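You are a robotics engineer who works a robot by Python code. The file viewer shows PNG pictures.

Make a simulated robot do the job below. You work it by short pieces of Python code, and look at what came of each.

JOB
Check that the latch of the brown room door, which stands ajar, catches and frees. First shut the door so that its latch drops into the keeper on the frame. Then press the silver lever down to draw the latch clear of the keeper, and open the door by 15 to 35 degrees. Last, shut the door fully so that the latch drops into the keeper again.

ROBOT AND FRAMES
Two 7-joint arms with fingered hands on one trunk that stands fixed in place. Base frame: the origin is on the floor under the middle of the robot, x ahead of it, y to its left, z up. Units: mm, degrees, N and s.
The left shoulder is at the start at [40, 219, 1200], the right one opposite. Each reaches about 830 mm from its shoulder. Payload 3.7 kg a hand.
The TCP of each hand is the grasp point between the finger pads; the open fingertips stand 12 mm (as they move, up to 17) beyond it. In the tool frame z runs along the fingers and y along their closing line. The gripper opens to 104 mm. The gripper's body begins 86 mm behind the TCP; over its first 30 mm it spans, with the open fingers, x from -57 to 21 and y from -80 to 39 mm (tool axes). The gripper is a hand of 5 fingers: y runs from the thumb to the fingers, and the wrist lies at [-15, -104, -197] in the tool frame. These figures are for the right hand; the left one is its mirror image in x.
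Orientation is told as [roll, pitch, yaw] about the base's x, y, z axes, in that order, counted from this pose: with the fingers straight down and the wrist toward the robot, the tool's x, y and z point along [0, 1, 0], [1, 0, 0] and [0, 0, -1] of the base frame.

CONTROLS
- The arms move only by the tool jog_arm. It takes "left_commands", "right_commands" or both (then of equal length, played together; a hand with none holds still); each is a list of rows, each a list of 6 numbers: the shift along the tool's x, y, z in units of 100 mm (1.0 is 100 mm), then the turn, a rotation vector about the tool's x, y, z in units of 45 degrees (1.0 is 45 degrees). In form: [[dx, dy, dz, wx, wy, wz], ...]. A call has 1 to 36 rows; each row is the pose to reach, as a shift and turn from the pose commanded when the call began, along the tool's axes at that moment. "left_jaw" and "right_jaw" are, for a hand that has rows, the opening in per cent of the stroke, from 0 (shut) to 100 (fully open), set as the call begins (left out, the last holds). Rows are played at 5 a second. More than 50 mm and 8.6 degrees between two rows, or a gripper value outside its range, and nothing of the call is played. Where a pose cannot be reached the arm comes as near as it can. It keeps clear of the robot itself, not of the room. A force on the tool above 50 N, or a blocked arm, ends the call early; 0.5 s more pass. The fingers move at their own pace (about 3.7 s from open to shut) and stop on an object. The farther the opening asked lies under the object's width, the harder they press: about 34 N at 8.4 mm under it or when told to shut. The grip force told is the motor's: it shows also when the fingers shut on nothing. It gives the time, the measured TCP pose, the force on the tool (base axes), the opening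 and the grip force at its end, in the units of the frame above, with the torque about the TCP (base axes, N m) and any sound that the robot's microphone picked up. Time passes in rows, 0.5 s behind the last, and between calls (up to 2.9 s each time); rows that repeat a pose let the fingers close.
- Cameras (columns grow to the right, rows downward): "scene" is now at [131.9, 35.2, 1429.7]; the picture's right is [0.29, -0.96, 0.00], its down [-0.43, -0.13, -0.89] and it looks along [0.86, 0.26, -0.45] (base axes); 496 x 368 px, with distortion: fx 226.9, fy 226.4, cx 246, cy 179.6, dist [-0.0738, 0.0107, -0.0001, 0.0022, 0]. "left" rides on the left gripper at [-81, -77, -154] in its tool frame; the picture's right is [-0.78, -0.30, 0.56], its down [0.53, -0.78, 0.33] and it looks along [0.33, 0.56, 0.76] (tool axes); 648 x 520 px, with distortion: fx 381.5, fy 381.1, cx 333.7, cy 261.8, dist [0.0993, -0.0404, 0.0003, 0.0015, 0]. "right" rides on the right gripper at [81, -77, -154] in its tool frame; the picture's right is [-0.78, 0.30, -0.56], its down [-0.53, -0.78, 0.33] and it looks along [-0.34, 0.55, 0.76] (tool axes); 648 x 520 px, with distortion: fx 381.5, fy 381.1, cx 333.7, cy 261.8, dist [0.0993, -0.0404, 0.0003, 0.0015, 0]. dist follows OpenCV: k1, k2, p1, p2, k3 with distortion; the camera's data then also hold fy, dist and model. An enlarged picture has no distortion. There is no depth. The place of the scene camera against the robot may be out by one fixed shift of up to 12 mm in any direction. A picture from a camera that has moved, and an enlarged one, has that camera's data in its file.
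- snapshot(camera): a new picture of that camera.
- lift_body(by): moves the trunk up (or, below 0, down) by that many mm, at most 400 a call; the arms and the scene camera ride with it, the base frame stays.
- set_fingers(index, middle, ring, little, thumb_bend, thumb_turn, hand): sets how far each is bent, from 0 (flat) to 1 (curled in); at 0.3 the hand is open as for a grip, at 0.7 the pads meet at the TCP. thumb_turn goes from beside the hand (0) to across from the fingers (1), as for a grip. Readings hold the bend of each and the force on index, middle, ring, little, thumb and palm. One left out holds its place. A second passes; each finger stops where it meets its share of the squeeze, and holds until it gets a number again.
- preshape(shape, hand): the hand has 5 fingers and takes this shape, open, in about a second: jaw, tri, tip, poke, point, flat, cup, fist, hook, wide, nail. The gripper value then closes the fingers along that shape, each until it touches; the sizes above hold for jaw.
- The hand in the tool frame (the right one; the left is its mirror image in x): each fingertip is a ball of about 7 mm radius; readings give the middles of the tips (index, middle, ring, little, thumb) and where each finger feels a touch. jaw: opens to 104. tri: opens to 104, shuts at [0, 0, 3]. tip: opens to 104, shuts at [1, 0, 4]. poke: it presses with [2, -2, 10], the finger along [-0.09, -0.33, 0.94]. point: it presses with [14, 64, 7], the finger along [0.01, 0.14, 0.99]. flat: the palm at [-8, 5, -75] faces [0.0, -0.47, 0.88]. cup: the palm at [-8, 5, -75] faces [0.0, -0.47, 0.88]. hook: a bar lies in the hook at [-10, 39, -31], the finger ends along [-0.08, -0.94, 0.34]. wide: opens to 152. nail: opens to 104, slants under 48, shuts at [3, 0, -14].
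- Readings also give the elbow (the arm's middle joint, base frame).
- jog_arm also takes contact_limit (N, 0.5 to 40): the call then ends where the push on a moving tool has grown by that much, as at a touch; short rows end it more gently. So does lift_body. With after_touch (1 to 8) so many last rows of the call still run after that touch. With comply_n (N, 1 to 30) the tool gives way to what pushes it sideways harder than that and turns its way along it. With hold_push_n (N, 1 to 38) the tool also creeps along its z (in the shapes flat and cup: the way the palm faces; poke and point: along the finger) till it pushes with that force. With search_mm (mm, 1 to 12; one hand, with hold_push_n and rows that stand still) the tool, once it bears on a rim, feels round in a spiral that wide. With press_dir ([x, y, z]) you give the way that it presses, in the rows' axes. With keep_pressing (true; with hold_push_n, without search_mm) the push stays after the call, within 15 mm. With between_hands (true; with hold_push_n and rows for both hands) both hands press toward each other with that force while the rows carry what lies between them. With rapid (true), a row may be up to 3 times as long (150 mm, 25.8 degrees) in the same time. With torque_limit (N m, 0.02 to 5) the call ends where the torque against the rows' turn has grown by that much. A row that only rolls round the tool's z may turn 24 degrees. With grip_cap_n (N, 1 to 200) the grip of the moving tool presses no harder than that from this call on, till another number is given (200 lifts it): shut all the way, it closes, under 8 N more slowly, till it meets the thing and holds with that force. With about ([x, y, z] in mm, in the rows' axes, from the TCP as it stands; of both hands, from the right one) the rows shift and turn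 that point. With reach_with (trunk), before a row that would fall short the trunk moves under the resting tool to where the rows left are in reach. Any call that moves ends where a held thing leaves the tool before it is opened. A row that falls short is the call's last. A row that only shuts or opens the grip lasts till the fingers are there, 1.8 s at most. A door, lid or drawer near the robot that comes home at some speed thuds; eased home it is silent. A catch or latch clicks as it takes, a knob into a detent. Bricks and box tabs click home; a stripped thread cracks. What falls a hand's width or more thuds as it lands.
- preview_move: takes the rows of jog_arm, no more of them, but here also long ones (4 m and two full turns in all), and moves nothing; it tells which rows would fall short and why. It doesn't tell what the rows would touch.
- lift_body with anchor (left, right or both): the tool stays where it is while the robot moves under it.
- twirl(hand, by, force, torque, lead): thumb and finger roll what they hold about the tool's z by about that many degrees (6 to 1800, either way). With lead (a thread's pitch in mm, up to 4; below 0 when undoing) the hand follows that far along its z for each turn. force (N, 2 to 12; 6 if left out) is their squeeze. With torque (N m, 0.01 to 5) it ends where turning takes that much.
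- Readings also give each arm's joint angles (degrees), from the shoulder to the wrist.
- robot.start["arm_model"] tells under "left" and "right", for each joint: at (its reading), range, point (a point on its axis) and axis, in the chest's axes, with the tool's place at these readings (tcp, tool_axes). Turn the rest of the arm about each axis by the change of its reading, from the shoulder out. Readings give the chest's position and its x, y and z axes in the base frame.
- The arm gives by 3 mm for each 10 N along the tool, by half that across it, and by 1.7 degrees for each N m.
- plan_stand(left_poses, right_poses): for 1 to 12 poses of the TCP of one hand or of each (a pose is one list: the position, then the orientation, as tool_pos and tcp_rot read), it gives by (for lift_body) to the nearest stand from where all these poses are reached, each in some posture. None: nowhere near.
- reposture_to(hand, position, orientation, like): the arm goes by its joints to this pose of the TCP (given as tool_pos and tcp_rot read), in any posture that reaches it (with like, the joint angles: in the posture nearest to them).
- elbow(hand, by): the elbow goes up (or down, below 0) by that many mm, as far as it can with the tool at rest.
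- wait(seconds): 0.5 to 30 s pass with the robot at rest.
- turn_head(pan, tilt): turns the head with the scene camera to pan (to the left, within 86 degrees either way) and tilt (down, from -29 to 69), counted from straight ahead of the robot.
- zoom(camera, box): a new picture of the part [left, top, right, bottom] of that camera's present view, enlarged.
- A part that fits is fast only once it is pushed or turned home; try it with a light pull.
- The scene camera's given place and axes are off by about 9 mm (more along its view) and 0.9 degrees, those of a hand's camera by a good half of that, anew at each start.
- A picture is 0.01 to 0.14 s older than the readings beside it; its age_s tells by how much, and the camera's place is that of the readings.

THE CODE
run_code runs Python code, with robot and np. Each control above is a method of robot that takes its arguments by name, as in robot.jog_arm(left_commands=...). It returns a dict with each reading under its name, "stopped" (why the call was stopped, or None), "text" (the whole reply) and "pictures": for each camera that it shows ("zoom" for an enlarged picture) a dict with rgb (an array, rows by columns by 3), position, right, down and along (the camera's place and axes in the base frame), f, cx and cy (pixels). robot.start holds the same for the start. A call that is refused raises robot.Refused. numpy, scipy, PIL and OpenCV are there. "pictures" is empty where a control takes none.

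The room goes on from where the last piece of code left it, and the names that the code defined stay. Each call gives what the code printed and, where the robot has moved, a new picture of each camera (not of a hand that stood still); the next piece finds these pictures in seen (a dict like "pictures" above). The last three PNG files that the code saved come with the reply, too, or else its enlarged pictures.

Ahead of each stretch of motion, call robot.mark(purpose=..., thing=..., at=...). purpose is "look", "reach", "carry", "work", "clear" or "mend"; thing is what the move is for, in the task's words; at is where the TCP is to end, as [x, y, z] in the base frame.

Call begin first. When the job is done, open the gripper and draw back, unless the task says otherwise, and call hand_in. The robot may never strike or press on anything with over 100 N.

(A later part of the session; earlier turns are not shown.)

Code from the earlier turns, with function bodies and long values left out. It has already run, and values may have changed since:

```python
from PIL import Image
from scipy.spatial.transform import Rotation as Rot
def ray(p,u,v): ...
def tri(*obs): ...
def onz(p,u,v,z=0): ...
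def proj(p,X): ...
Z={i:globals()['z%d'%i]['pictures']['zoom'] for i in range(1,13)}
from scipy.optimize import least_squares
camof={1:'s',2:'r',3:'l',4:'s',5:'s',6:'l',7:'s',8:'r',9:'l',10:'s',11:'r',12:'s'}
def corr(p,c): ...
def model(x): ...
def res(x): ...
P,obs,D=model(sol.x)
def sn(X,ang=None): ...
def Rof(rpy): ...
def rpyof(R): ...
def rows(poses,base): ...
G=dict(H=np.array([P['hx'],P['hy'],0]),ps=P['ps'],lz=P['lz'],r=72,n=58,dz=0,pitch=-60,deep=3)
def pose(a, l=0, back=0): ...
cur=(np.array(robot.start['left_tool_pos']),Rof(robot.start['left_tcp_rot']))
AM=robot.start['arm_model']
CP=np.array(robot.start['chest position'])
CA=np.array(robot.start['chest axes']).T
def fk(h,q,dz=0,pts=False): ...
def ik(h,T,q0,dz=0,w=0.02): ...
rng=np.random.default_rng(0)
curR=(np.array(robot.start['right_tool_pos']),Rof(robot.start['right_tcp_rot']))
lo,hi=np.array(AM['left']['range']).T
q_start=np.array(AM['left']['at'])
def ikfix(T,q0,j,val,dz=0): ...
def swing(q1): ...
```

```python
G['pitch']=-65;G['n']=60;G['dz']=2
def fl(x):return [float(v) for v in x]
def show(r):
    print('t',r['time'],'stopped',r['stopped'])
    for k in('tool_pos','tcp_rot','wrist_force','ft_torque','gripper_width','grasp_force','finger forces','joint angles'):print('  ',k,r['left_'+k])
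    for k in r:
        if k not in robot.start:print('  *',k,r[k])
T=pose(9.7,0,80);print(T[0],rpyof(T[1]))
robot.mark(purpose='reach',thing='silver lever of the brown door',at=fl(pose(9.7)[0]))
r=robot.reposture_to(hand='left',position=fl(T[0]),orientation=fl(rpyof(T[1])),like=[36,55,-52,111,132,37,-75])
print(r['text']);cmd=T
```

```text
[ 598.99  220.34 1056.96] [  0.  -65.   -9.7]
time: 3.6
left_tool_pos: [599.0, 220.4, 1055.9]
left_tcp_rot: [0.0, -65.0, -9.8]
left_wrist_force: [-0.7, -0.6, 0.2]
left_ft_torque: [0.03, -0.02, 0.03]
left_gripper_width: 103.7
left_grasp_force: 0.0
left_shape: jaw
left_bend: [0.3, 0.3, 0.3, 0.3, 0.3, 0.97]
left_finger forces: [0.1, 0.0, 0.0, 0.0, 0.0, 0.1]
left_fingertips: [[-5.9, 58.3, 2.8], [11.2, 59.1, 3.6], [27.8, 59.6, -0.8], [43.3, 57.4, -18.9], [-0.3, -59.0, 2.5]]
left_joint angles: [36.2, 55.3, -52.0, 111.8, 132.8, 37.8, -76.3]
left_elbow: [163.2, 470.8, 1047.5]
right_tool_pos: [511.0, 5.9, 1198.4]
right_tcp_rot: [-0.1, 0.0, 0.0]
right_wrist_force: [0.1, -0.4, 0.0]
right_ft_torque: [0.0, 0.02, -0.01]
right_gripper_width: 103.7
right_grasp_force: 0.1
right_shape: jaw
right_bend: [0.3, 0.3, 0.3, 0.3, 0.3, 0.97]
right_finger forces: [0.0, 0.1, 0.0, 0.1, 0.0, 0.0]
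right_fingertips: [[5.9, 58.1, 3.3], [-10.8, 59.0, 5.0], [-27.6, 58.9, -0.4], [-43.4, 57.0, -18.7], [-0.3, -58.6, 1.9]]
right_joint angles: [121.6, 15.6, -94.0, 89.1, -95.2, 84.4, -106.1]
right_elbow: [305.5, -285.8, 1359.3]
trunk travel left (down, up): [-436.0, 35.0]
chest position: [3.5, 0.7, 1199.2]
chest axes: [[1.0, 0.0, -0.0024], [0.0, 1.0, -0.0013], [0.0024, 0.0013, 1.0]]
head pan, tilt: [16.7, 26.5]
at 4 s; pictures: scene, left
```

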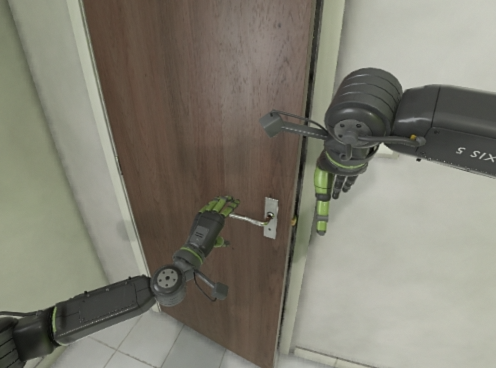

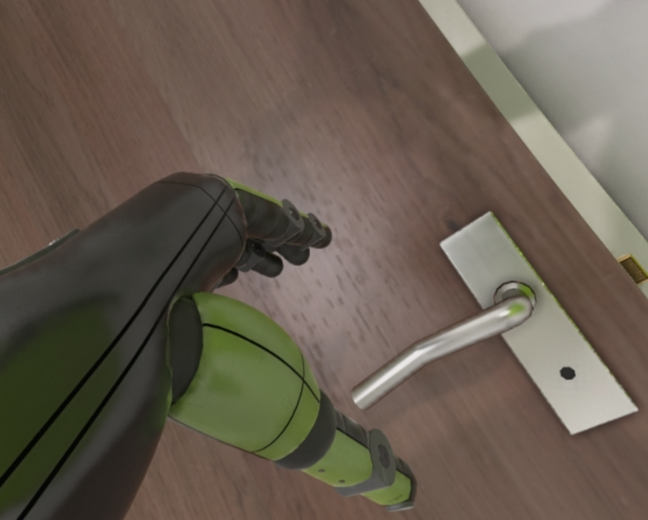

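```python
L1=seen['left']
Z[13]=robot.zoom(camera='left',box=[335,195,648,446])['pictures']['zoom']
for nm,X in dict(tip=D(P['ls'],P['ln'],P['lz']),TL=D(P['ps']-P['pw'],P['pt'],P['pzt']),TR=D(P['ps']+P['pw'],P['pt'],P['pzt']),BL=D(P['ps']-P['pw'],P['pt'],P['pzb']),BR=D(P['ps']+P['pw'],P['pt'],P['pzb']),key=D(P['ps'],P['pt'],P['kz'])).items():print(nm,proj(Z[13],X))
seq=[pose(9.7),pose(5),pose(0),pose(-1),pose(0,20),pose(0,45),pose(5,45),pose(9,20),pose(12,0),pose(17),pose(24),pose(11),pose(0),pose(0,0,120)]
print(robot.preview_move(left_commands=rows(seq,cmd))['text'])
```

```text
tip [ 46.5  397.02]
TL [218.65  93.75]
TR [319.82  28.77]
BL [467.4  469.59]
BR [592.96 417.94]
key [466.26 353.04]
every row is in reach
left fingertips at the last pose, as now bent (base frame): [[696.0, 183.0, 1125.0], [698.0, 200.0, 1126.0], [694.0, 217.0, 1128.0], [676.0, 232.0, 1134.0], [646.0, 189.0, 1020.0]]
at 4 s; pictures: scene, 027_zoom.png
```

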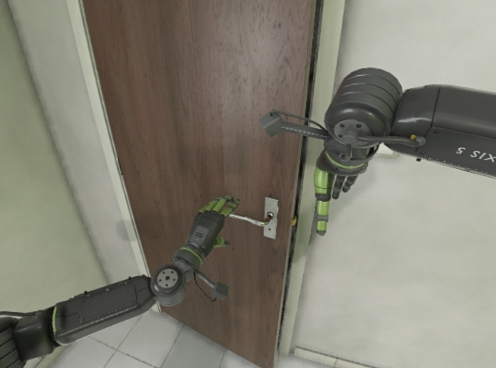

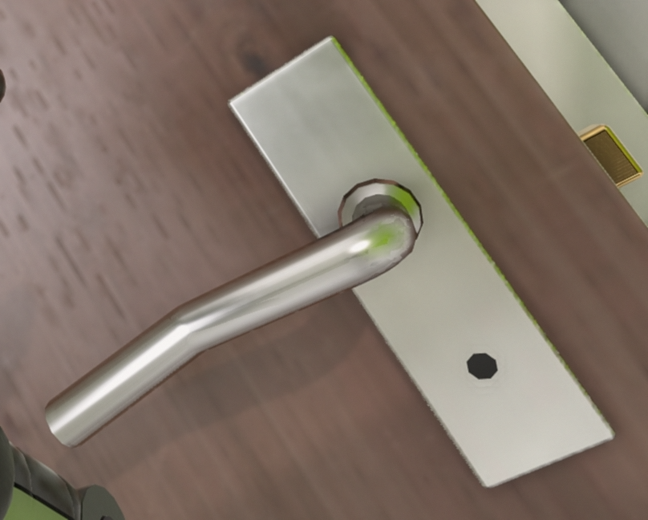

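```python
camof[13]='l'
def corr(p,c):
    q=dict(p);B=np.array([p['right'],p['down'],p['along']]).T
    Rm=Rot.from_rotvec(np.radians(B@c[3:])).as_matrix()
    q['position']=np.array(p['position'])+B@c[:3]
    for k in('right','down','along'):q[k]=Rm@np.array(p[k])
    return q
names2=dict(P);names2.update(tz=1020,ms=653,mn=60,mz=1026);keys=list(names2)
model0=model
def model(x):
    P,obs,D=model0(x)
    obs[0]=(D(P['ls'],P['ln'],P['tz']),obs[0][1]+[(13,60,426)])
    for i,uv in zip((1,2,3,4,5,6),((485,487),(614,436),(229,103),(332,37),(482,366),(381,220))):obs[i][1].append((13,)+uv)
    obs[11][1].append((13,254,63))
    obs.append((D(P['ms'],P['mn'],P['mz']),[(10,143,195),(2,170,204),(3,232,241),(13,189,330)]))
    return P,obs,D
sol=least_squares(res,np.r_[np.zeros(18),list(names2.values())],loss='soft_l1',x_scale='jac')
P,obs,D=model(sol.x);print(sol.cost,sol.x[:18].reshape(3,6));print({k:round(float(v),1) for k,v in P.items()});print(np.abs(res(sol.x)).max())
print('tip',D(P['ls'],P['ln'],P['tz']),'mid',D(P['ms'],P['mn'],P['mz']),'rose',D(P['ps'],0,P['lz']))
C=dict(s=sol.x[:6],r=sol.x[6:12],l=sol.x[12:18]);ZC={i:corr(Z[i],C[camof[i]]) for i in Z}
m=tri((ZC[1],220,218),(ZC[2],305,314),(ZC[3],420,128),(ZC[13],385,237));print('bend',m,sn(m[0]))
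print('frame foot',onz(ZC[8],333,162),onz(ZC[8],361,179),onz(ZC[7],352,309),onz(ZC[7],320,296),onz(ZC[6],411,274),onz(ZC[6],371,301))
print('wall',onz(ZC[8],645,326),onz(ZC[8],387,186),onz(ZC[5],205,307),onz(ZC[5],72,265))
print('dia',53/ZC[13]['f']*((D(P['ms'],P['mn'],P['mz'])-ZC[13]['position'])@ZC[13]['along']))
print(pose(9.7)[0])
```

```text
20.87530788716543 [[ 1.69 -4.05  1.02  0.3  -0.08 -0.11]
 [ 1.91 -3.59  3.16 -0.29 -0.12 -0.53]
 [ 1.02  1.42  9.71  0.32 -0.18 -0.02]]
{'hx': 841.3, 'hy': 830.9, 'ang': 9.6, 'W': 775.0, 'zb': 8.8, 'ps': 713.1, 'pw': 20.3, 'pzt': 1077.6, 'pzb': 928.5, 'pt': 3.3, 'lz': 1018.1, 'ln': 52.5, 'ls': 595.6, 'rs': 715.0, 'tx': 550.7, 'ty': 44.5, 'T': 299.6, 'ta': 0.1, 'kz': 962.3, 'hz1': 210.4, 'hz2': 301.4, 'hs': -0.0, 'hn': 4.9, 'ks': 569.7, 'kzz': 814.7, 'k2s': 707.3, 'k2z': 1085.3, 'sx': 839.2, 'sy': -36.9, 'fx': 828.7, 'fy': 891.6, 'tz': 1014.2, 'ms': 651.7, 'mn': 60.0, 'mz': 1022.4}
3.2381257379272195
tip [ 689.72  252.55 1014.18] mid [ 672.94  198.41 1022.42] rose [ 721.8   127.84 1018.06]
bend (array([ 667.05,  139.56, 1019.46]), [1.5, 1.6, 0.6, 1.8]) [ 710.75   55.94 1019.46]
frame foot [832.53  41.45   0.  ] [830.12  -2.63   0.  ] [832.34  -4.38   0.  ] [835.12  43.06   0.  ] [833.51 843.25   0.  ] [829.08 891.38   0.  ]
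wall [ 837.62 -492.66    0.  ] [838.79 -37.98   0.  ] [838.59 941.42   0.  ] [ 834.21 1227.76    0.  ]
dia 15.765446779720428
[ 670.46  208.12 1023.15]
at 4 s; pictures: none, as the robot has not moved
```

```python
from PIL import ImageDraw
res0=res
def res2(x):
    r_=res0(x);n=len(r_)-5-18
    r_[n+2]*=8/14;r_[n+8]*=3/8;r_[n+14]*=3/8
    return r_
sol2=least_squares(res2,sol.x,loss='soft_l1',x_scale='jac')
P2,_,D2=model(sol2.x);print(sol2.cost,sol2.x[:18].reshape(3,6));print({k:round(float(v),1) for k,v in P2.items()})
print('tip',D2(P2['ls'],P2['ln'],P2['tz']),'mid',D2(P2['ms'],P2['mn'],P2['mz']),'rose',D2(P2['ps'],0,P2['lz']))
pL=np.array(r['left_tool_pos']);RL=Rof(r['left_tcp_rot'])
ims=[]
for box in([240,190,360,286],[330,424,450,520]):
    zz=robot.zoom(camera='left',box=box)['pictures']['zoom'];im=Image.fromarray(zz['rgb']);d=ImageDraw.Draw(im)
    for f_ in r['left_fingertips']:
        X=pL+RL@np.array(f_)
        for cam,col in((zz,'red'),(corr(zz,sol2.x[12:18]),'cyan')):
            u,v=proj(cam,X);rr=7*cam['f']/((X-cam['position'])@cam['along']);d.ellipse([u-rr,v-rr,u+rr,v+rr],outline=col)
    ims.append(np.array(im))
Image.fromarray(np.hstack(ims)).save('tips.png')
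```

```text
18.584940515239254 [[ 1.9  -3.78  1.76  0.28 -0.09 -0.11]
 [ 1.65 -3.55  3.99 -0.29 -0.13 -0.55]
 [ 1.36  1.6   9.77  0.32 -0.18 -0.02]]
{'hx': 841.1, 'hy': 830.8, 'ang': 9.7, 'W': 774.9, 'zb': 9.0, 'ps': 713.1, 'pw': 20.3, 'pzt': 1077.3, 'pzb': 928.4, 'pt': 3.3, 'lz': 1017.8, 'ln': 52.4, 'ls': 595.7, 'rs': 715.0, 'tx': 550.6, 'ty': 44.5, 'T': 299.5, 'ta': 0.1, 'kz': 962.1, 'hz1': 210.1, 'hz2': 301.0, 'hs': -0.0, 'hn': 4.7, 'ks': 569.9, 'kzz': 814.7, 'k2s': 707.3, 'k2z': 1084.9, 'sx': 838.9, 'sy': -36.9, 'fx': 828.5, 'fy': 891.3, 'tz': 1013.9, 'ms': 651.8, 'mn': 59.9, 'mz': 1022.2}
tip [ 689.48  252.26 1013.92] mid [ 672.76  198.22 1022.16] rose [ 721.48  127.73 1017.84]
at 4 s; pictures: tips.png
```

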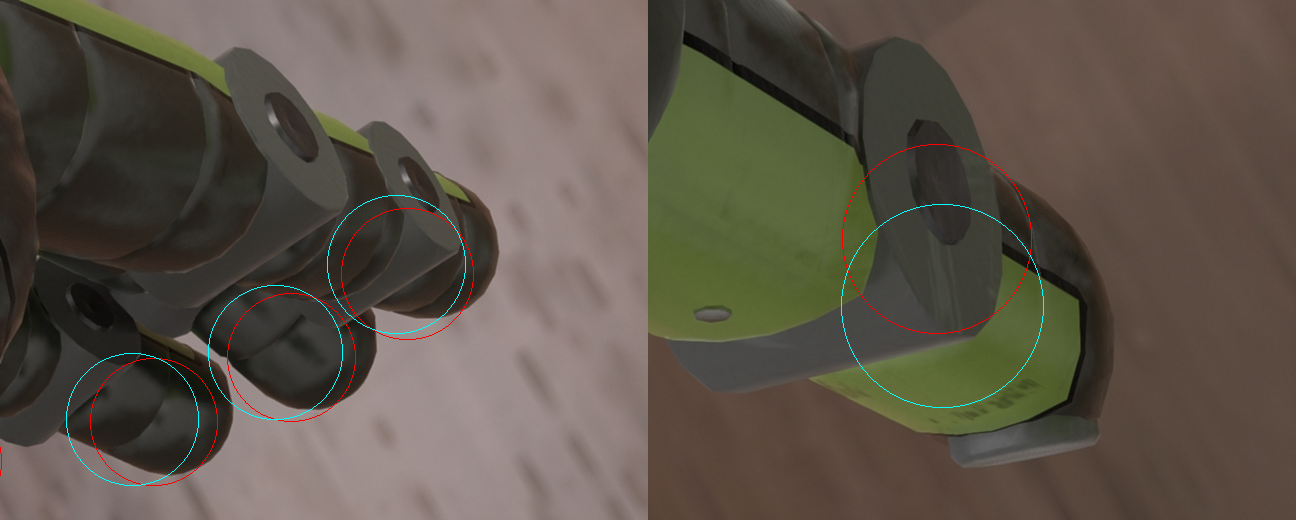

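```python
G.update(H=np.array([840.5,830.8,0]),ps=713.1,lz=1018.5,n=58.5,dz=2.7,r=70,deep=4)
def ease(n):
    t=np.arange(1,n+1)/n;return 0.5-0.5*np.cos(np.pi*t)
def lerp(A,B,t):
    return A[0]+(B[0]-A[0])*t,Rot.from_rotvec(Rot.from_matrix(B[1]@A[1].T).as_rotvec()*t).as_matrix()@A[1]
def go(poses,**kw):
    global cmd,r
    r=robot.jog_arm(left_commands=rows(poses,cmd),**kw)
    cmd=poses[-1] if not r['stopped'] else meas(r)
    print('\n'.join(l for l in r['text'].split('\n') if not l.startswith(('right_','chest a','head','trunk'))));print('cmd',poses[-1][0],rpyof(poses[-1][1]))
    return r
def meas(r):return np.array(r['left_tool_pos'],float),Rof(r['left_tcp_rot'])
T=pose(9.7)
robot.mark(purpose='reach',thing='silver lever of the brown door',at=fl(T[0]))
go([lerp(cmd,T,t) for t in ease(8)],left_jaw=45);
```

```text
time: 5.7
left_tool_pos: [677.7, 205.6, 1018.0]
left_tcp_rot: [-0.1, -65.1, -9.8]
left_wrist_force: [0.3, 0.1, -0.9]
left_ft_torque: [0.0, 0.01, 0.01]
left_gripper_width: 47.4
left_grasp_force: 0.1
left_shape: jaw
left_bend: [0.52, 0.52, 0.52, 0.52, 0.51, 1.0]
left_finger forces: [0.0, 0.0, 0.0, 0.0, 0.0, 0.0]
left_fingertips: [[-6.2, 30.6, 3.9], [10.9, 31.1, 3.9], [27.4, 31.4, 0.9], [41.7, 32.9, -11.8], [-0.5, -31.4, 3.4]]
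left_joint angles: [40.6, 41.1, -51.7, 89.8, 120.3, 28.6, -68.3]
left_elbow: [212.9, 417.9, 1016.7]
left joints allow a turn about the tool's z of: [290.0, -320.0]
chest position: [3.8, 0.5, 1199.2]
cmd [ 678.05  206.14 1019.51] [  0.  -65.   -9.7]
at 6 s; pictures: scene, left
```

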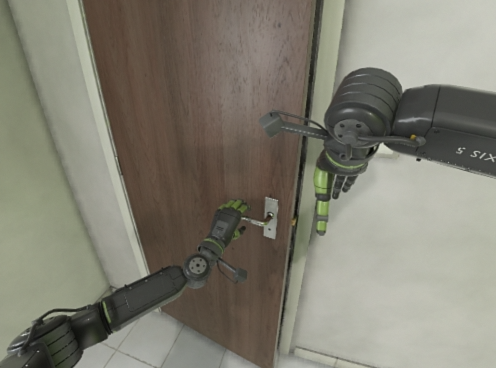

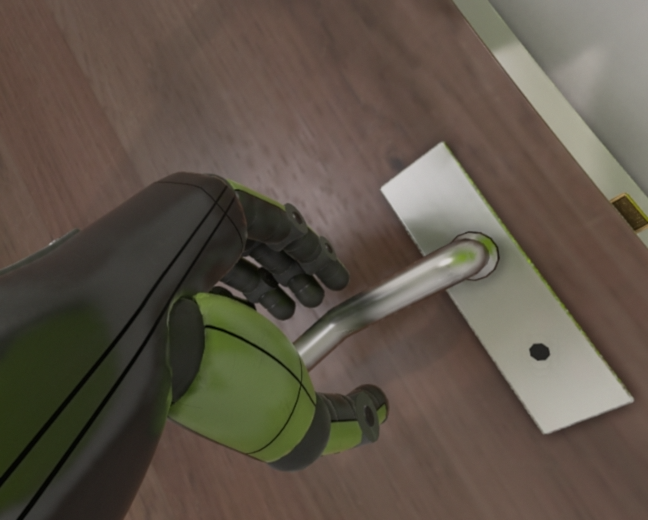

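```python
Z[14]=robot.zoom(camera='left',box=[260,130,648,441])['pictures']['zoom'];camof[14]='l'
cc=corr(Z[14],C['l'])
for nm,X in dict(mid=D(P['ms'],P['mn'],P['mz']),TL=D(P['ps']-P['pw'],P['pt'],P['pzt']),TR=D(P['ps']+P['pw'],P['pt'],P['pzt']),BL=D(P['ps']-P['pw'],P['pt'],P['pzb']),BR=D(P['ps']+P['pw'],P['pt'],P['pzb']),key=D(P['ps'],P['pt'],P['kz'])).items():print(nm,proj(cc,X))
pL,RL=meas(r)
print('mid in tool',RL.T@(D(P['ms'],P['mn'],P['mz'])-pL),'tip',RL.T@(D(P['ls'],P['ln'],P['tz'])-pL))
zz=robot.zoom(camera='right',box=[0,20,250,220])['pictures']['zoom'];im=Image.fromarray(zz['rgb']);d=ImageDraw.Draw(im);cam=corr(zz,C['r'])
for f_ in r['left_fingertips']:
    X=pL+RL@np.array(f_);u,v=proj(cam,X);rr=7*cam['f']/((X-cam['position'])@cam['along']);d.ellipse([u-rr,v-rr,u+rr,v+rr],outline='cyan')
im.save('a.png');Image.fromarray(Z[14]['rgb']).save('b.png')
```

```text
mid [140.3  324.35]
TL [213.66  97.01]
TR [317.33  20.97]
BL [477.09 501.2 ]
BR [616.69 443.58]
key [473.7  369.32]
mid in tool [-7.9   2.55 -4.99] tip [48.32 -1.85  5.02]
at 6 s; pictures: a.png, b.png
```

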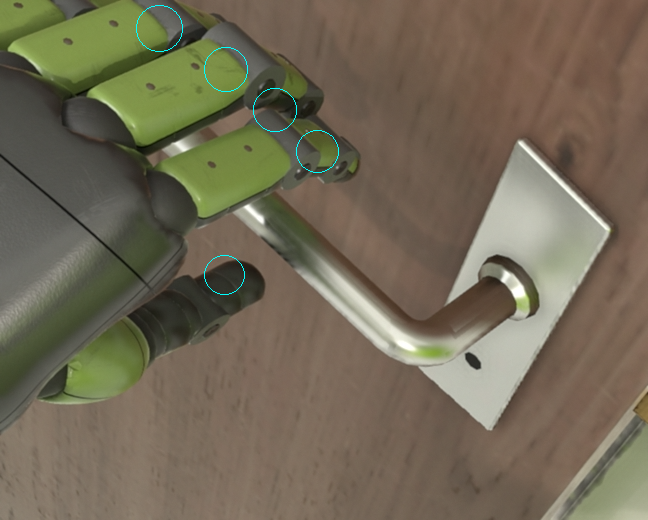

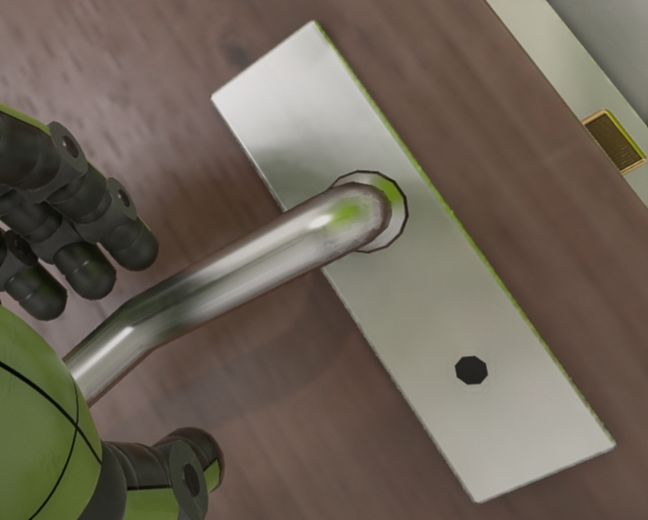

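```python
go([cmd],left_jaw=0);
```

```text
time: 8.4
left_tool_pos: [680.0, 203.4, 1013.1]
left_tcp_rot: [1.6, -64.9, -11.3]
left_wrist_force: [-0.7, -1.1, -4.4]
left_mean force: [0.17, 0.0, -0.16]
left_ft_torque: [0.34, -0.18, -0.03]
left_gripper_width: 4.4
left_grasp_force: 34.4
left_shape: jaw
left_bend: [0.71, 0.71, 0.68, 0.7, 0.71, 1.0]
left_finger forces: [0.7, 3.1, 3.3, 7.3, 31.9, 0.0]
left_fingertips: [[-3.7, 5.5, 1.3], [10.0, 5.8, 1.6], [26.9, 11.3, -0.8], [42.3, 9.6, -12.4], [-1.3, -3.2, 0.9]]
left_touch: [[-4.2, 11.3, -12.2], [11.0, 6.3, -3.7], [28.1, 6.9, -4.0], [43.0, 7.0, -10.0], [-1.3, -3.4, -6.6]]
left_joint angles: [40.4, 41.0, -51.8, 89.6, 119.4, 28.6, -68.2]
left_elbow: [211.7, 413.4, 1015.8]
left joints allow a turn about the tool's z of: [290.0, -320.0]
chest position: [5.3, 2.4, 1197.7]
cmd [ 678.05  206.14 1019.51] [  0.  -65.   -9.7]
at 8 s; pictures: scene, left
```

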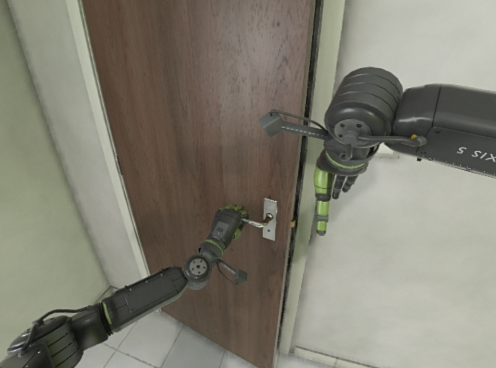

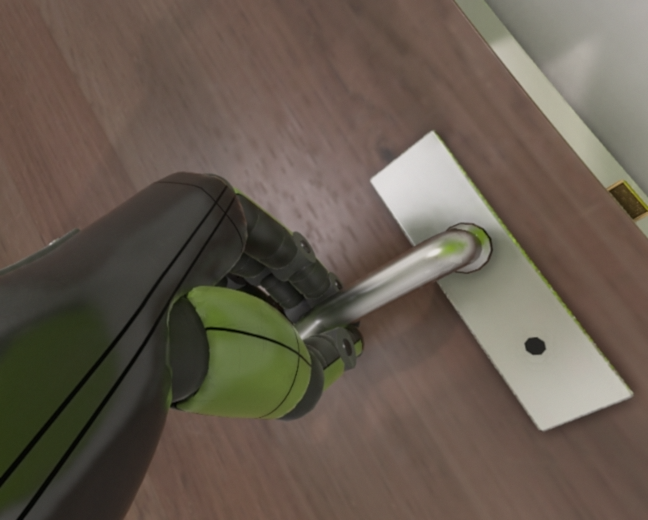

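```python
zr=robot.zoom(camera='right',box=[0,20,250,220])['pictures']['zoom']
zl=robot.zoom(camera='left',box=[220,220,460,412])['pictures']['zoom']
zs=robot.zoom(camera='scene',box=[200,186,304,263])
print(zs.keys())
s_=robot.snapshot(camera='left');print(s_['text'])
```

```text
dict_keys(['stopped', 'text', '4.70 times; it has an f, cx and cy of its own', 'pictures'])
taken
at 8 s; pictures: 038_zoom.png, 039_zoom.png, 040_zoom.png
```

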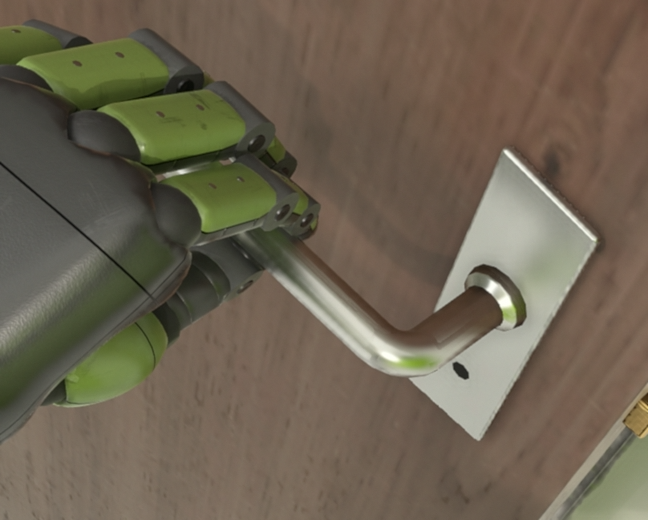

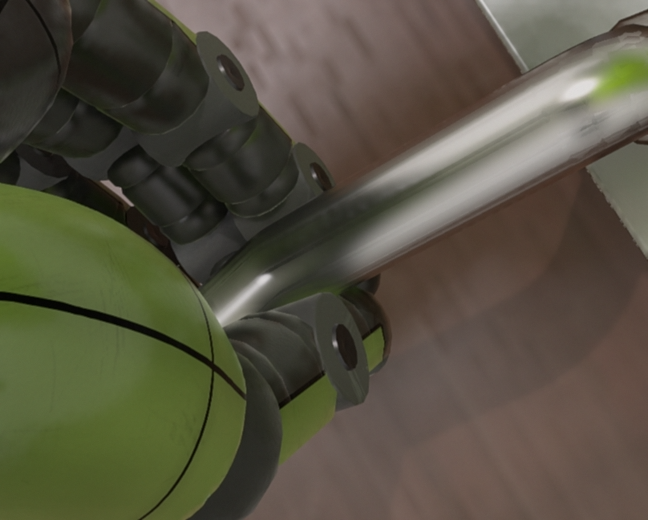

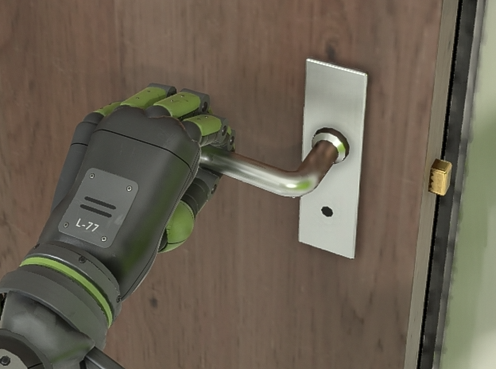

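```python
def Dpt(a,s,k,z):
    an=np.radians(a);return np.array([P['hx'],P['hy'],z])+s*np.array([-np.sin(an),-np.cos(an),0])+k*np.array([-np.cos(an),np.sin(an),0])
FE=dict(TL=(P['ps']-P['pw'],P['pt'],P['pzt']),TR=(P['ps']+P['pw'],P['pt'],P['pzt']),BL=(P['ps']-P['pw'],P['pt'],P['pzb']),BR=(P['ps']+P['pw'],P['pt'],P['pzb']),key=(P['ps'],P['pt'],P['kz']))
def doorang(pic,c,**pts):
    cam=corr(pic,C[c]);s=least_squares(lambda a:np.concatenate([proj(cam,Dpt(a[0],*FE[k]))-uv for k,uv in pts.items()]),[5.]);return s.x[0],s.fun
print(doorang(zr,'r',TL=(506,149),TR=(598,241),BR=(479,440),key=(460,371)))
print(doorang(zs['pictures']['zoom'],'s',TL=(306,60),TR=(367,74),BR=(354,258),key=(327,211)))
OFF=0.5  # door angle = path angle + OFF
robot.mark(purpose='work',thing='brown door: shut it so the latch drops into the keeper',at=fl(pose(-OFF)[0]))
go([pose(9.7+(2.6-9.7)*t) for t in ease(10)]);
```

```text
(np.float64(10.200002228222704), array([-2.47, -2.08, -1.72, -1.88, -1.62, -0.47,  1.38, -2.21]))
(np.float64(10.290478174017819), array([ 0.59, -1.51, -0.27, -0.  , -0.88,  1.13,  0.82,  0.26]))
time: 10.8
left_tool_pos: [757.9, 189.7, 1014.7]
left_tcp_rot: [0.5, -65.0, -3.2]
left_wrist_force: [-0.4, -3.3, -7.5]
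left_ft_torque: [0.12, -0.15, 0.05]
left_gripper_width: 3.6
left_grasp_force: 33.6
left_shape: jaw
left_bend: [0.71, 0.71, 0.69, 0.7, 0.7, 1.0]
left_finger forces: [1.0, 0.9, 3.4, 4.1, 32.1, 0.0]
left_fingertips: [[-5.9, 5.0, 1.5], [10.8, 6.1, 2.2], [26.9, 11.3, -0.8], [40.6, 10.1, -12.7], [-1.0, -3.3, 1.1]]
left_touch: [[-6.7, 10.5, -12.8], [11.6, 6.1, -5.2], [27.3, 6.7, -3.2], [40.9, 6.4, -10.7], [-0.6, -3.0, -8.1]]
left_joint angles: [49.2, 26.4, -52.0, 68.4, 115.6, 29.1, -68.0]
left_elbow: [266.8, 347.5, 1019.9]
left joints allow a turn about the tool's z of: [310.0, -310.0]
chest position: [7.4, -0.2, 1198.7]
cmd [ 756.51  190.85 1019.51] [  0.  -65.   -2.6]
at 11 s; pictures: scene, left
```

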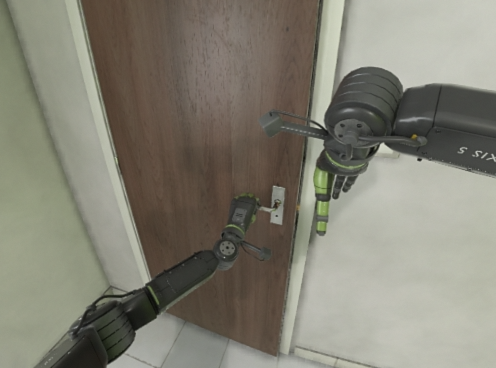

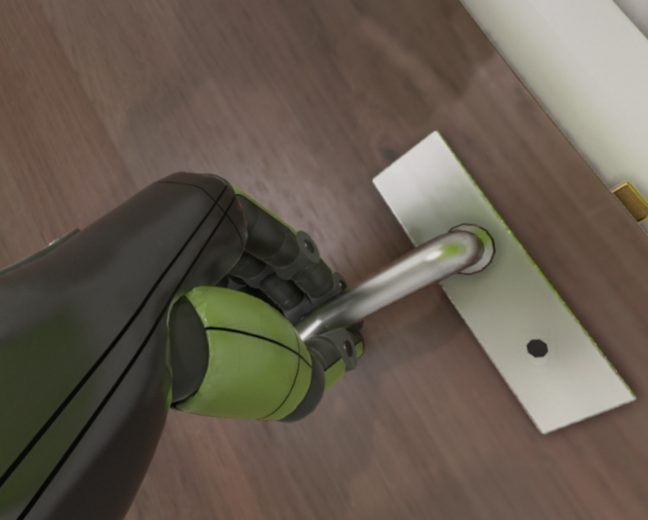

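```python
ps_=[]
for i,a_ in enumerate(np.linspace(2.6,-1.1,11)[1:]):
    G['dz']=2.7-3*min(1,(i+1)/3);G['r']=70-1*min(1,(i+1)/3);ps_.append(pose(a_))
go(ps_,contact_limit=25);
zr=robot.zoom(camera='right',box=[150,0,400,200])['pictures']['zoom']
zs=robot.zoom(camera='scene',box=[225,170,329,247])['pictures']['zoom']
```

```text
time: 13.9
left_tool_pos: [799.6, 185.7, 1010.2]
left_tcp_rot: [-0.3, -65.8, 1.4]
left_wrist_force: [1.2, -1.2, -12.3]
left_ft_torque: [-0.01, -0.34, 0.03]
left_gripper_width: 1.6
left_grasp_force: 34.7
left_shape: jaw
left_bend: [0.71, 0.72, 0.71, 0.7, 0.73, 1.0]
left_finger forces: [0.0, 0.0, 0.0, 0.0, 12.7, 0.0]
left_fingertips: [[-6.3, 7.1, 2.5], [11.9, 1.8, 1.0], [27.3, 3.9, -1.5], [42.0, 9.8, -12.5], [0.8, 1.0, 0.5]]
left_touch: [-, -, -, -, [0.0, -7.4, -26.5]]
left_joint angles: [54.8, 17.5, -52.7, 51.2, 104.6, 30.1, -57.4]
left_elbow: [300.3, 298.5, 1033.2]
left joints allow a turn about the tool's z of: [130.0, -110.0]
chest position: [7.6, 0.1, 1198.7]
stopped in row 10 (left hand): the held thing left the tool; the commanded pose is now the measured one
cmd [ 798.    185.77 1016.51] [ -0.  -65.    1.1]
at 14 s; pictures: scene, left, 045_zoom.png, 046_zoom.png
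```

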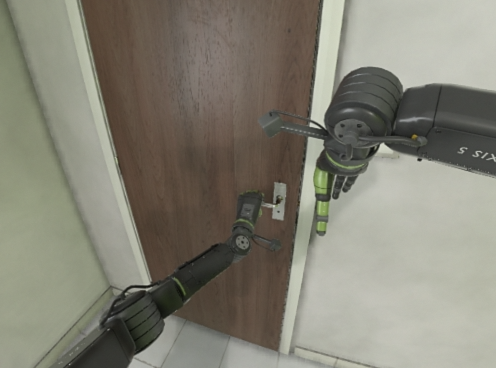

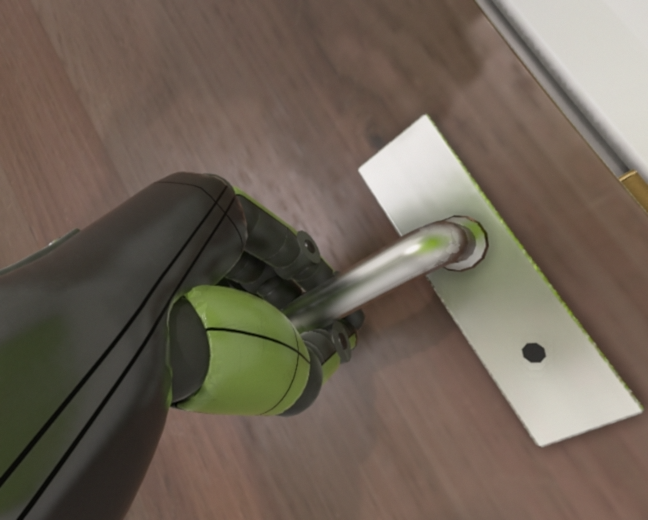

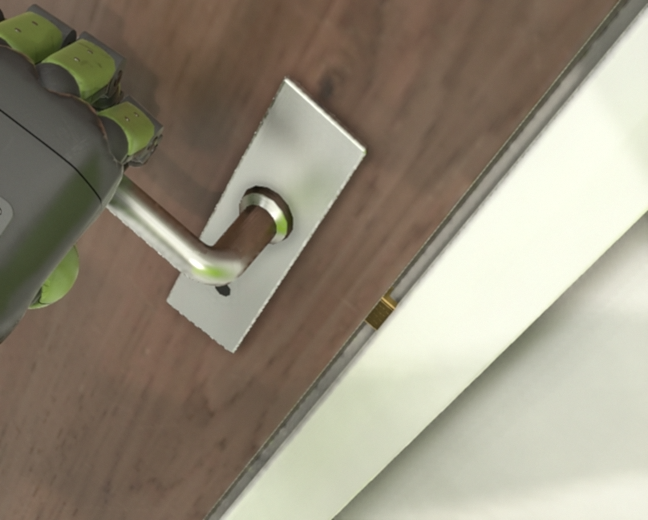

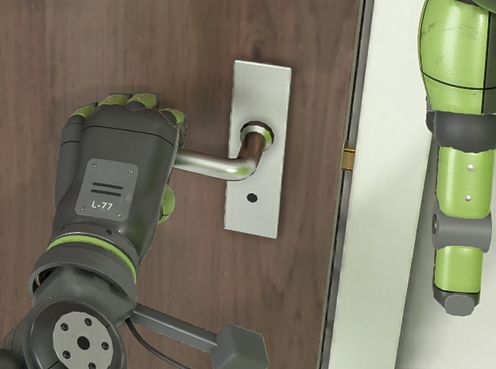

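```python
print(doorang(zr,'r',TL=(286,78),TR=(366,151),BR=(234,353),BL=(167,300)))
print(doorang(zs,'s',TL=(235,60),TR=(292,68),BR=(276,238),BL=(224,229),key=(252,198)))
aa=doorang(seen['left'],'l',TL=(358,169),TR=(426,114),BR=(643,411),BL=(540,446),key=(534,353));print(aa)
pL,RL=meas(r)
for nm,v in dict(bend=(711,56,1019.5),mid=(P['ms'],P['mn'],P['mz']),tip=(P['ls'],P['ln'],P['tz'])).items():print(nm,RL.T@(Dpt(aa[0],*v)-pL))
print('tcp',sn(pL,aa[0]),[sn(pL+RL@np.array(f_),aa[0]) for f_ in r['left_fingertips']])
zl=robot.zoom(camera='left',box=[180,190,420,382])['pictures']['zoom']
_=robot.zoom(camera='right',box=[255,85,345,157])
```

```text
(np.float64(0.9463549982140175), array([ 1.29,  0.67,  1.67,  0.4 , -0.43,  0.14,  0.39,  1.48]))
(np.float64(1.0314552732443052), array([-0.41, -0.06, -1.19, -0.03, -0.62,  0.27, -0.17, -0.38,  0.21,
       -0.55]))
(np.float64(1.1226335510213257), array([ 3.35, -0.58,  3.94, -0.63,  4.28, -1.01,  2.35,  0.22,  3.97,
       -0.5 ]))
bend [-64.04  -3.71 -30.62]
mid [ -4.68  -1.62 -33.39]
tip [ 51.18  -5.07 -21.24]
tcp [ 645.87   29.09 1010.2 ] [array([ 651.95,   23.65, 1015.66]), array([ 633.92,   27.9 , 1011.41]), array([ 618.58,   29.93, 1014.31]), array([ 604.17,   38.11, 1024.17]), array([ 645.04,   28.25, 1010.91])]
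at 14 s; pictures: 048_zoom.png, 049_zoom.png
```

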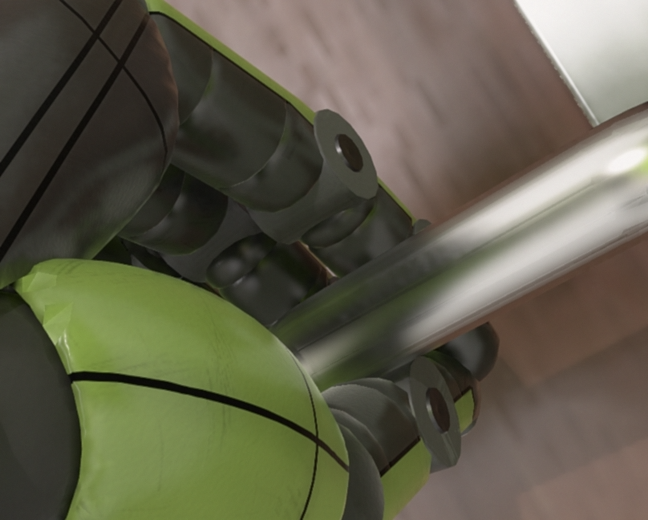

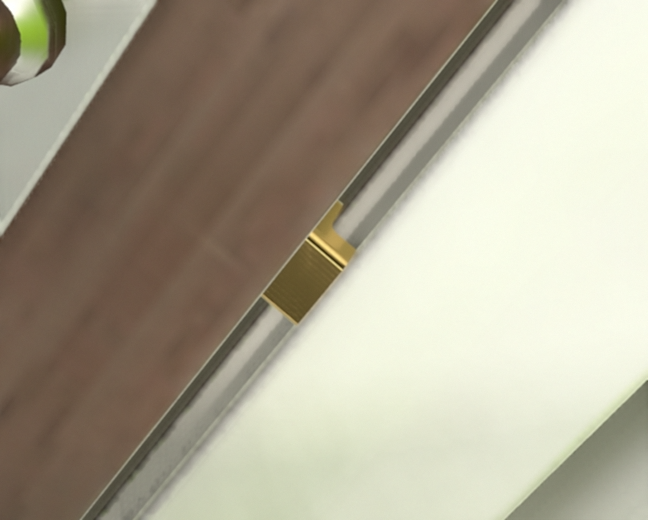

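```python
p0,R0c=cmd;Rg=Rof([0,-65,0])
ps_=[(p0+[dx,0,-5*min(1,dx/10)],lerp(cmd,(p0,Rg),min(1,dx/14))[1]) for dx in(4,9,13,16,19,22,25,27.5,30,32,34)]
robot.mark(purpose='work',thing='brown door: shut it so the latch drops into the keeper',at=fl(ps_[-1][0]))
go(ps_,contact_limit=25);
zr=robot.zoom(camera='right',box=[150,0,400,200])['pictures']['zoom']
zs=robot.zoom(camera='scene',box=[225,170,329,247])['pictures']['zoom']
```

```text
time: 16.7
left_tool_pos: [822.5, 185.8, 1013.4]
left_tcp_rot: [0.0, -65.3, -0.1]
left_wrist_force: [-16.8, 0.1, 3.6]
left_ft_torque: [0.02, 0.07, -0.03]
left_gripper_width: 0.6
left_grasp_force: 3.1
left_shape: jaw
left_bend: [0.73, 0.73, 0.71, 0.71, 0.65, 1.0]
left_finger forces: [15.1, 4.4, 0.3, 0.0, 0.1, 0.0]
left_fingertips: [[-5.3, -4.8, 1.1], [10.1, -3.2, 1.2], [26.9, 3.0, -0.6], [42.4, 5.6, -13.3], [1.7, -12.4, 2.1]]
left_touch: [[-1.5, -2.6, 8.4], [7.1, 3.2, 6.1], [23.2, 1.8, 8.1], -, -]
left_joint angles: [61.8, 12.3, -57.9, 34.7, 93.0, 27.7, -39.3]
left_elbow: [321.1, 270.9, 1061.8]
left joints allow a turn about the tool's z of: [60.0, -60.0]
chest position: [-0.8, 0.6, 1198.4]
stopped in row 11 (left hand): the force on the tool changed by as much as was asked; the commanded pose now lies on the row's line, as far along as the tool got
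cmd [ 833.6  185.7 1005.2] [ -0. -65.   0.]
at 17 s; pictures: scene, left, 051_zoom.png, 052_zoom.png
```

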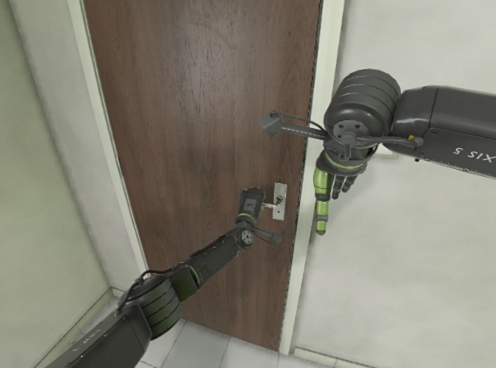

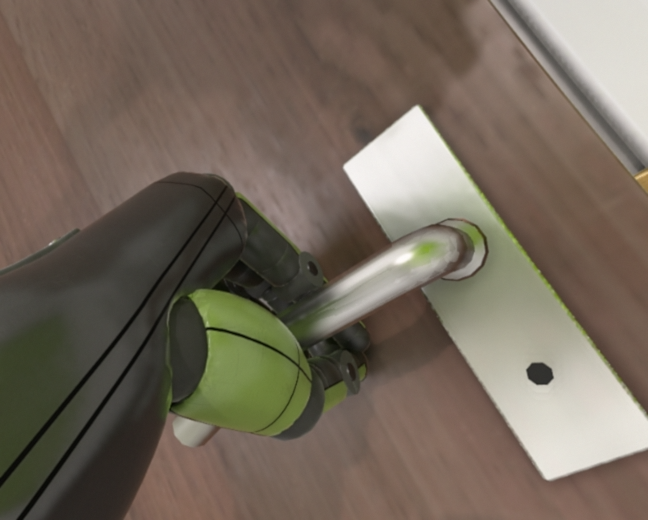

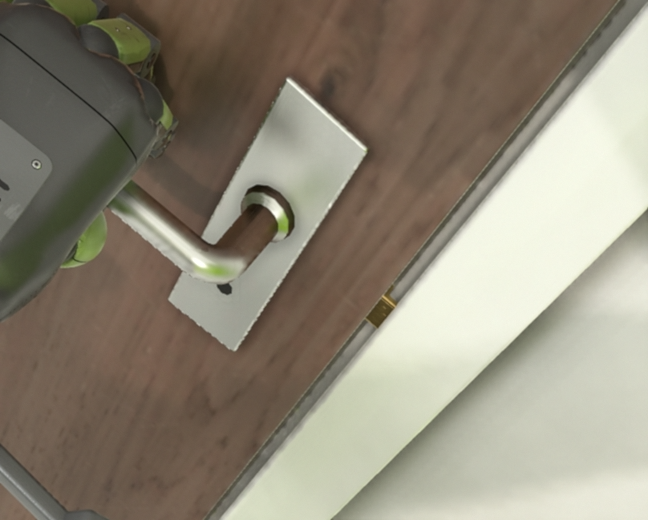

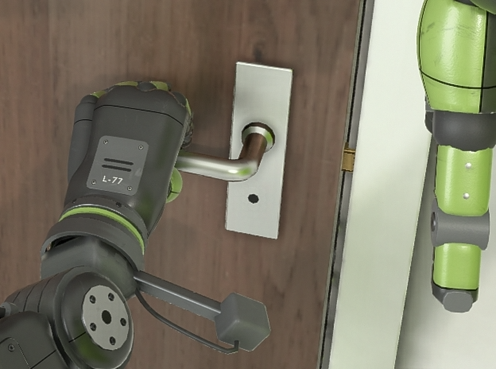

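```python
print(doorang(zr,'r',TL=(288,77),TR=(368,150),BR=(235,351),BL=(168,299)))
print(doorang(zs,'s',TL=(237,62),TR=(293,69),BR=(277,239),BL=(226,230),key=(253.5,198.5)))
aa=doorang(seen['left'],'l',TL=(343,166),TR=(418,104),BL=(546,481),key=(540,374));print(aa)
pL,RL=meas(r)
for nm,v in dict(bend=(711,56,1019.5),mid=(P['ms'],P['mn'],P['mz']),tip=(P['ls'],P['ln'],P['tz'])).items():print(nm,RL.T@(Dpt(aa[0],*v)-pL))
print('tcp',sn(pL,aa[0]),[sn(pL+RL@np.array(f_),aa[0]) for f_ in r['left_fingertips']])
print(robot.preview_move(left_commands=rows([(cmd[0]+[d,0,0],cmd[1]) for d in(5,10,15,20,25,30,35,40)],cmd))['text'])
_=robot.zoom(camera='right',box=[255,85,345,157])
_=robot.zoom(camera='left',box=[528,100,648,196])
_=robot.zoom(camera='scene',box=[200,278,322,368])
```

```text
(np.float64(1.0057607197107392), array([-1.34, -1.75, -1.06, -2.01, -1.91, -0.55, -1.03, -0.24]))
(np.float64(0.9243294157076497), array([-1.12, -0.4 , -1.51,  0.5 , -0.94, -0.43, -1.03, -0.92, -0.36,
       -0.46]))
(np.float64(1.222930583631663), array([-0.04, -2.26,  0.86, -2.39,  0.82, -1.35,  1.3 , -1.61]))
bend [-64.65 -16.28 -49.99]
mid [ -5.33 -14.81 -53.78]
tip [ 50.69 -18.72 -42.56]
tcp [ 645.34    5.06 1013.4 ] [array([ 650.65,    5.97, 1008.58]), array([ 635.24,    5.51, 1009.99]), array([ 618.43,    4.88, 1016.38]), array([ 603.14,   15.64, 1024.05]), array([ 643.7 ,    8.37, 1001.26])]
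left hand would fall short: row 4, 5, 6, 7, 8 (row 4: the arm is stretched; short by 4.0 mm and 0.0 degrees; the last pose is in reach with the trunk moved by -100.0 mm; with reach_with the robot looks for a place from which the rows are in reach)
left fingertips at the last pose, as now bent (base frame): [[865.0, 180.0, 1007.0], [866.0, 195.0, 1008.0], [867.0, 212.0, 1013.0], [856.0, 227.0, 1022.0], [862.0, 187.0, 998.0]]
at 17 s; pictures: scene, 055_zoom.png, 056_zoom.png, 057_zoom.png
```

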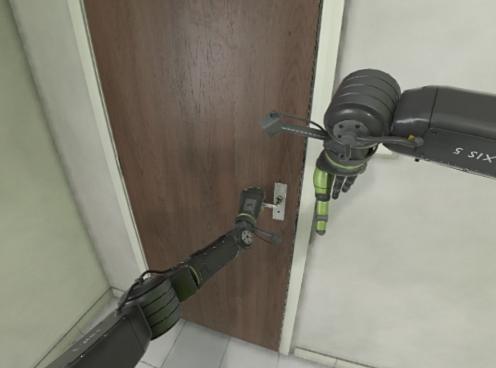

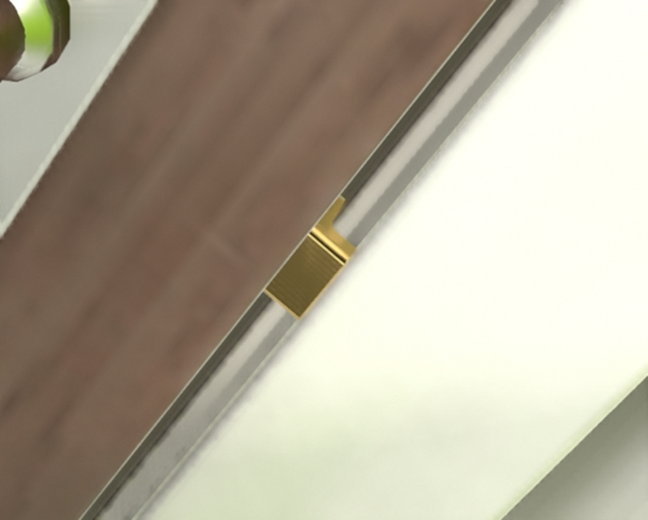

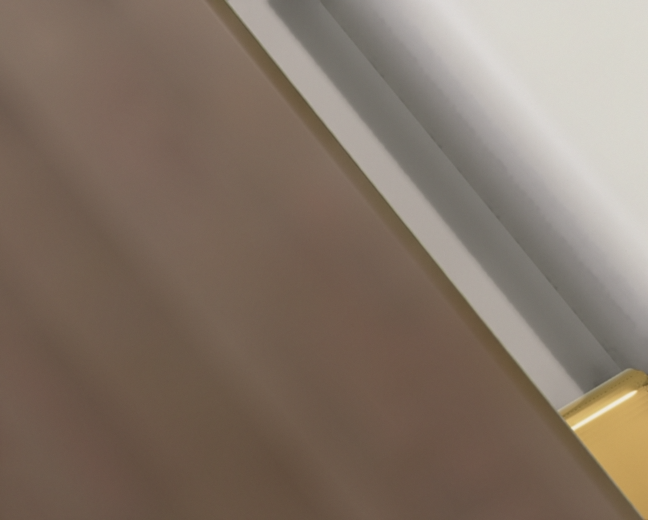

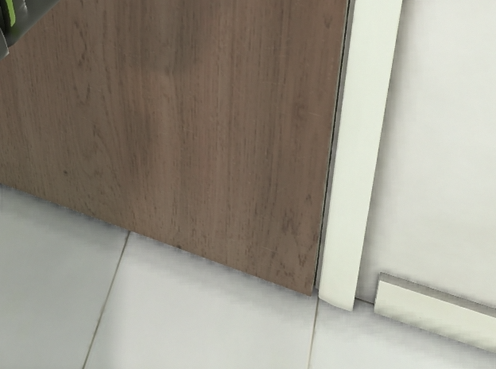

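```python
qn=np.array(r['left_joint angles'])
def pose2(a,l=0,n=15,dz=-10,rr=68,pitch=-65):
    Rl=Rot.from_euler('x',-l,degrees=True).as_matrix();Rd=Rot.from_euler('z',-a,degrees=True).as_matrix()
    return G['H']+Rd@(np.array([0,-G['ps'],G['lz']])+Rl@np.array([-n,rr,dz])),Rd@Rl@Rof([0,pitch,0])
print(fk('left',qn)[0])
for dz in(-60,-100,-140):
    q=qn.copy();print(dz)
    for d in np.linspace(0,dz,5):q,e=ik('left',pose2(0,0,10),q,d)
    for T in[pose2(0,0,-20),pose2(0,0,15,-35),pose2(0,20,15,-35),pose2(0,40,15,-35),pose2(4,40,15,-35),pose2(9,10,15,-35),pose2(16,0),pose2(22,0,45),pose2(10,0),pose2(0,0,-20)]:
        q,e=ik('left',T,q,dz);print('   ',q.round(0),round(e,1))
```

```text
[ 823.67  183.23 1014.87]
-60
    [ 76.   2. -73.   8.  85.  25. -13.] 2.5
    [ 65.  16. -65.  40. 109.  28. -48.] 0.0
    [ 64.  11. -63.  34. 107.  32. -28.] 0.0
    [ 64.   5. -62.  26. 107.  34.  -9.] 0.0
    [ 55.  18. -60.  56. 120.  37. -27.] 0.0
    [ 56.  38. -69.  78. 123.  35. -50.] 0.0
    [ 56.  55. -71.  99. 124.  31. -55.] 0.0
    [ 50.  73. -71. 113. 108.  32. -36.] 0.0
    [ 64.  44. -77.  84. 130.  35. -59.] 0.0
    [ 77.   2. -95.   8. 107.  26. -13.] 2.5
-100
    [ 76.   8. -66.  23. 101.  21. -38.] 0.1
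    [ 68.  19. -65.  46. 121.  28. -60.] 0.0
    [ 65.  14. -61.  42. 118.  31. -42.] 0.0
    [ 64.   9. -58.  37. 118.  34. -25.] 0.0
    [ 57.  20. -58.  62. 129.  37. -37.] 0.0
    [ 59.  39. -68.  82. 133.  34. -59.] 0.0
    [ 61.  57. -70. 102. 135.  30. -64.] 0.0
    [ 53.  75. -68. 116. 118.  28. -43.] 0.0
    [ 69.  45. -77.  87. 139.  34. -66.] 0.0
    [ 79.   9. -86.  23. 118.  25. -34.] 0.1
-140
    [ 77.  11. -61.  29. 115.  18. -56.] 0.0
    [ 71.  20. -64.  51. 132.  27. -71.] 0.0
    [ 67.  16. -59.  48. 128.  30. -54.] 0.0
    [ 65.  11. -54.  44. 126.  33. -38.] 0.0
    [ 58.  21. -55.  66. 137.  37. -47.] 0.0
    [ 63.  40. -66.  85. 142.  34. -67.] 0.0
    [ 65.  58. -69. 104. 147.  28. -73.] 0.0
    [ 56.  77. -64. 119. 131.  24. -52.] 0.0
    [ 72.  46. -75.  90. 148.  33. -74.] 0.0
    [ 81.  12. -80.  29. 126.  22. -49.] 0.1
at 17 s; pictures: none, as the robot has not moved
```

```python
def txt(r):print('\n'.join(l for l in r['text'].split('\n') if not l.startswith(('right_','chest a','head'))))
robot.mark(purpose='work',thing='brown door: lower the trunk for reach to push it home',at=fl(cmd[0]))
r=robot.lift_body(by=-100,anchor='left');txt(r);print(r['right_tool_pos'])
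print(robot.preview_move(left_commands=[[0,0,0,0,0,0]])['text'])
pL,RL=meas(r);print([pL+RL@np.array(f_) for f_ in r['left_fingertips']])
```

```text
time: 18.6
left_tool_pos: [822.4, 185.4, 1013.9]
left_tcp_rot: [0.1, -65.2, -0.1]
left_wrist_force: [-14.9, 1.4, 1.9]
left_ft_torque: [-0.03, 0.05, 0.04]
left_gripper_width: 2.4
left_grasp_force: 3.6
left_shape: jaw
left_bend: [0.73, 0.73, 0.71, 0.71, 0.64, 1.0]
left_finger forces: [12.5, 3.9, 0.4, 0.1, 0.0, 0.1]
left_fingertips: [[-6.2, -4.6, 0.8], [10.1, -3.2, 1.2], [26.9, 3.0, -0.6], [42.4, 5.6, -13.3], [1.7, -12.4, 2.1]]
left_touch: [[-1.7, -2.5, 7.7], [7.0, 2.5, 6.2], [23.3, 1.3, 8.2], -, -]
left_joint angles: [64.7, 17.0, -49.7, 50.8, 125.9, 22.8, -78.9]
left_elbow: [324.8, 299.1, 980.1]
trunk travel left (down, up): [-336.0, 135.0]
chest position: [-0.3, 1.3, 1098.8]
[508.6, 6.3, 1099.2]
every row is in reach
left fingertips at the last pose, as now bent (base frame): [[825.0, 179.0, 1007.0], [826.0, 195.0, 1009.0], [827.0, 212.0, 1014.0], [816.0, 227.0, 1022.0], [822.0, 187.0, 998.0]]
[array([ 821.2 ,  179.2 , 1009.38]), array([ 822.15,  195.5 , 1010.5 ]), array([ 823.12,  212.3 , 1016.89]), array([ 812.68,  227.79, 1024.59]), array([ 819.11,  187.11, 1001.76])]
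at 19 s; pictures: scene, right
```

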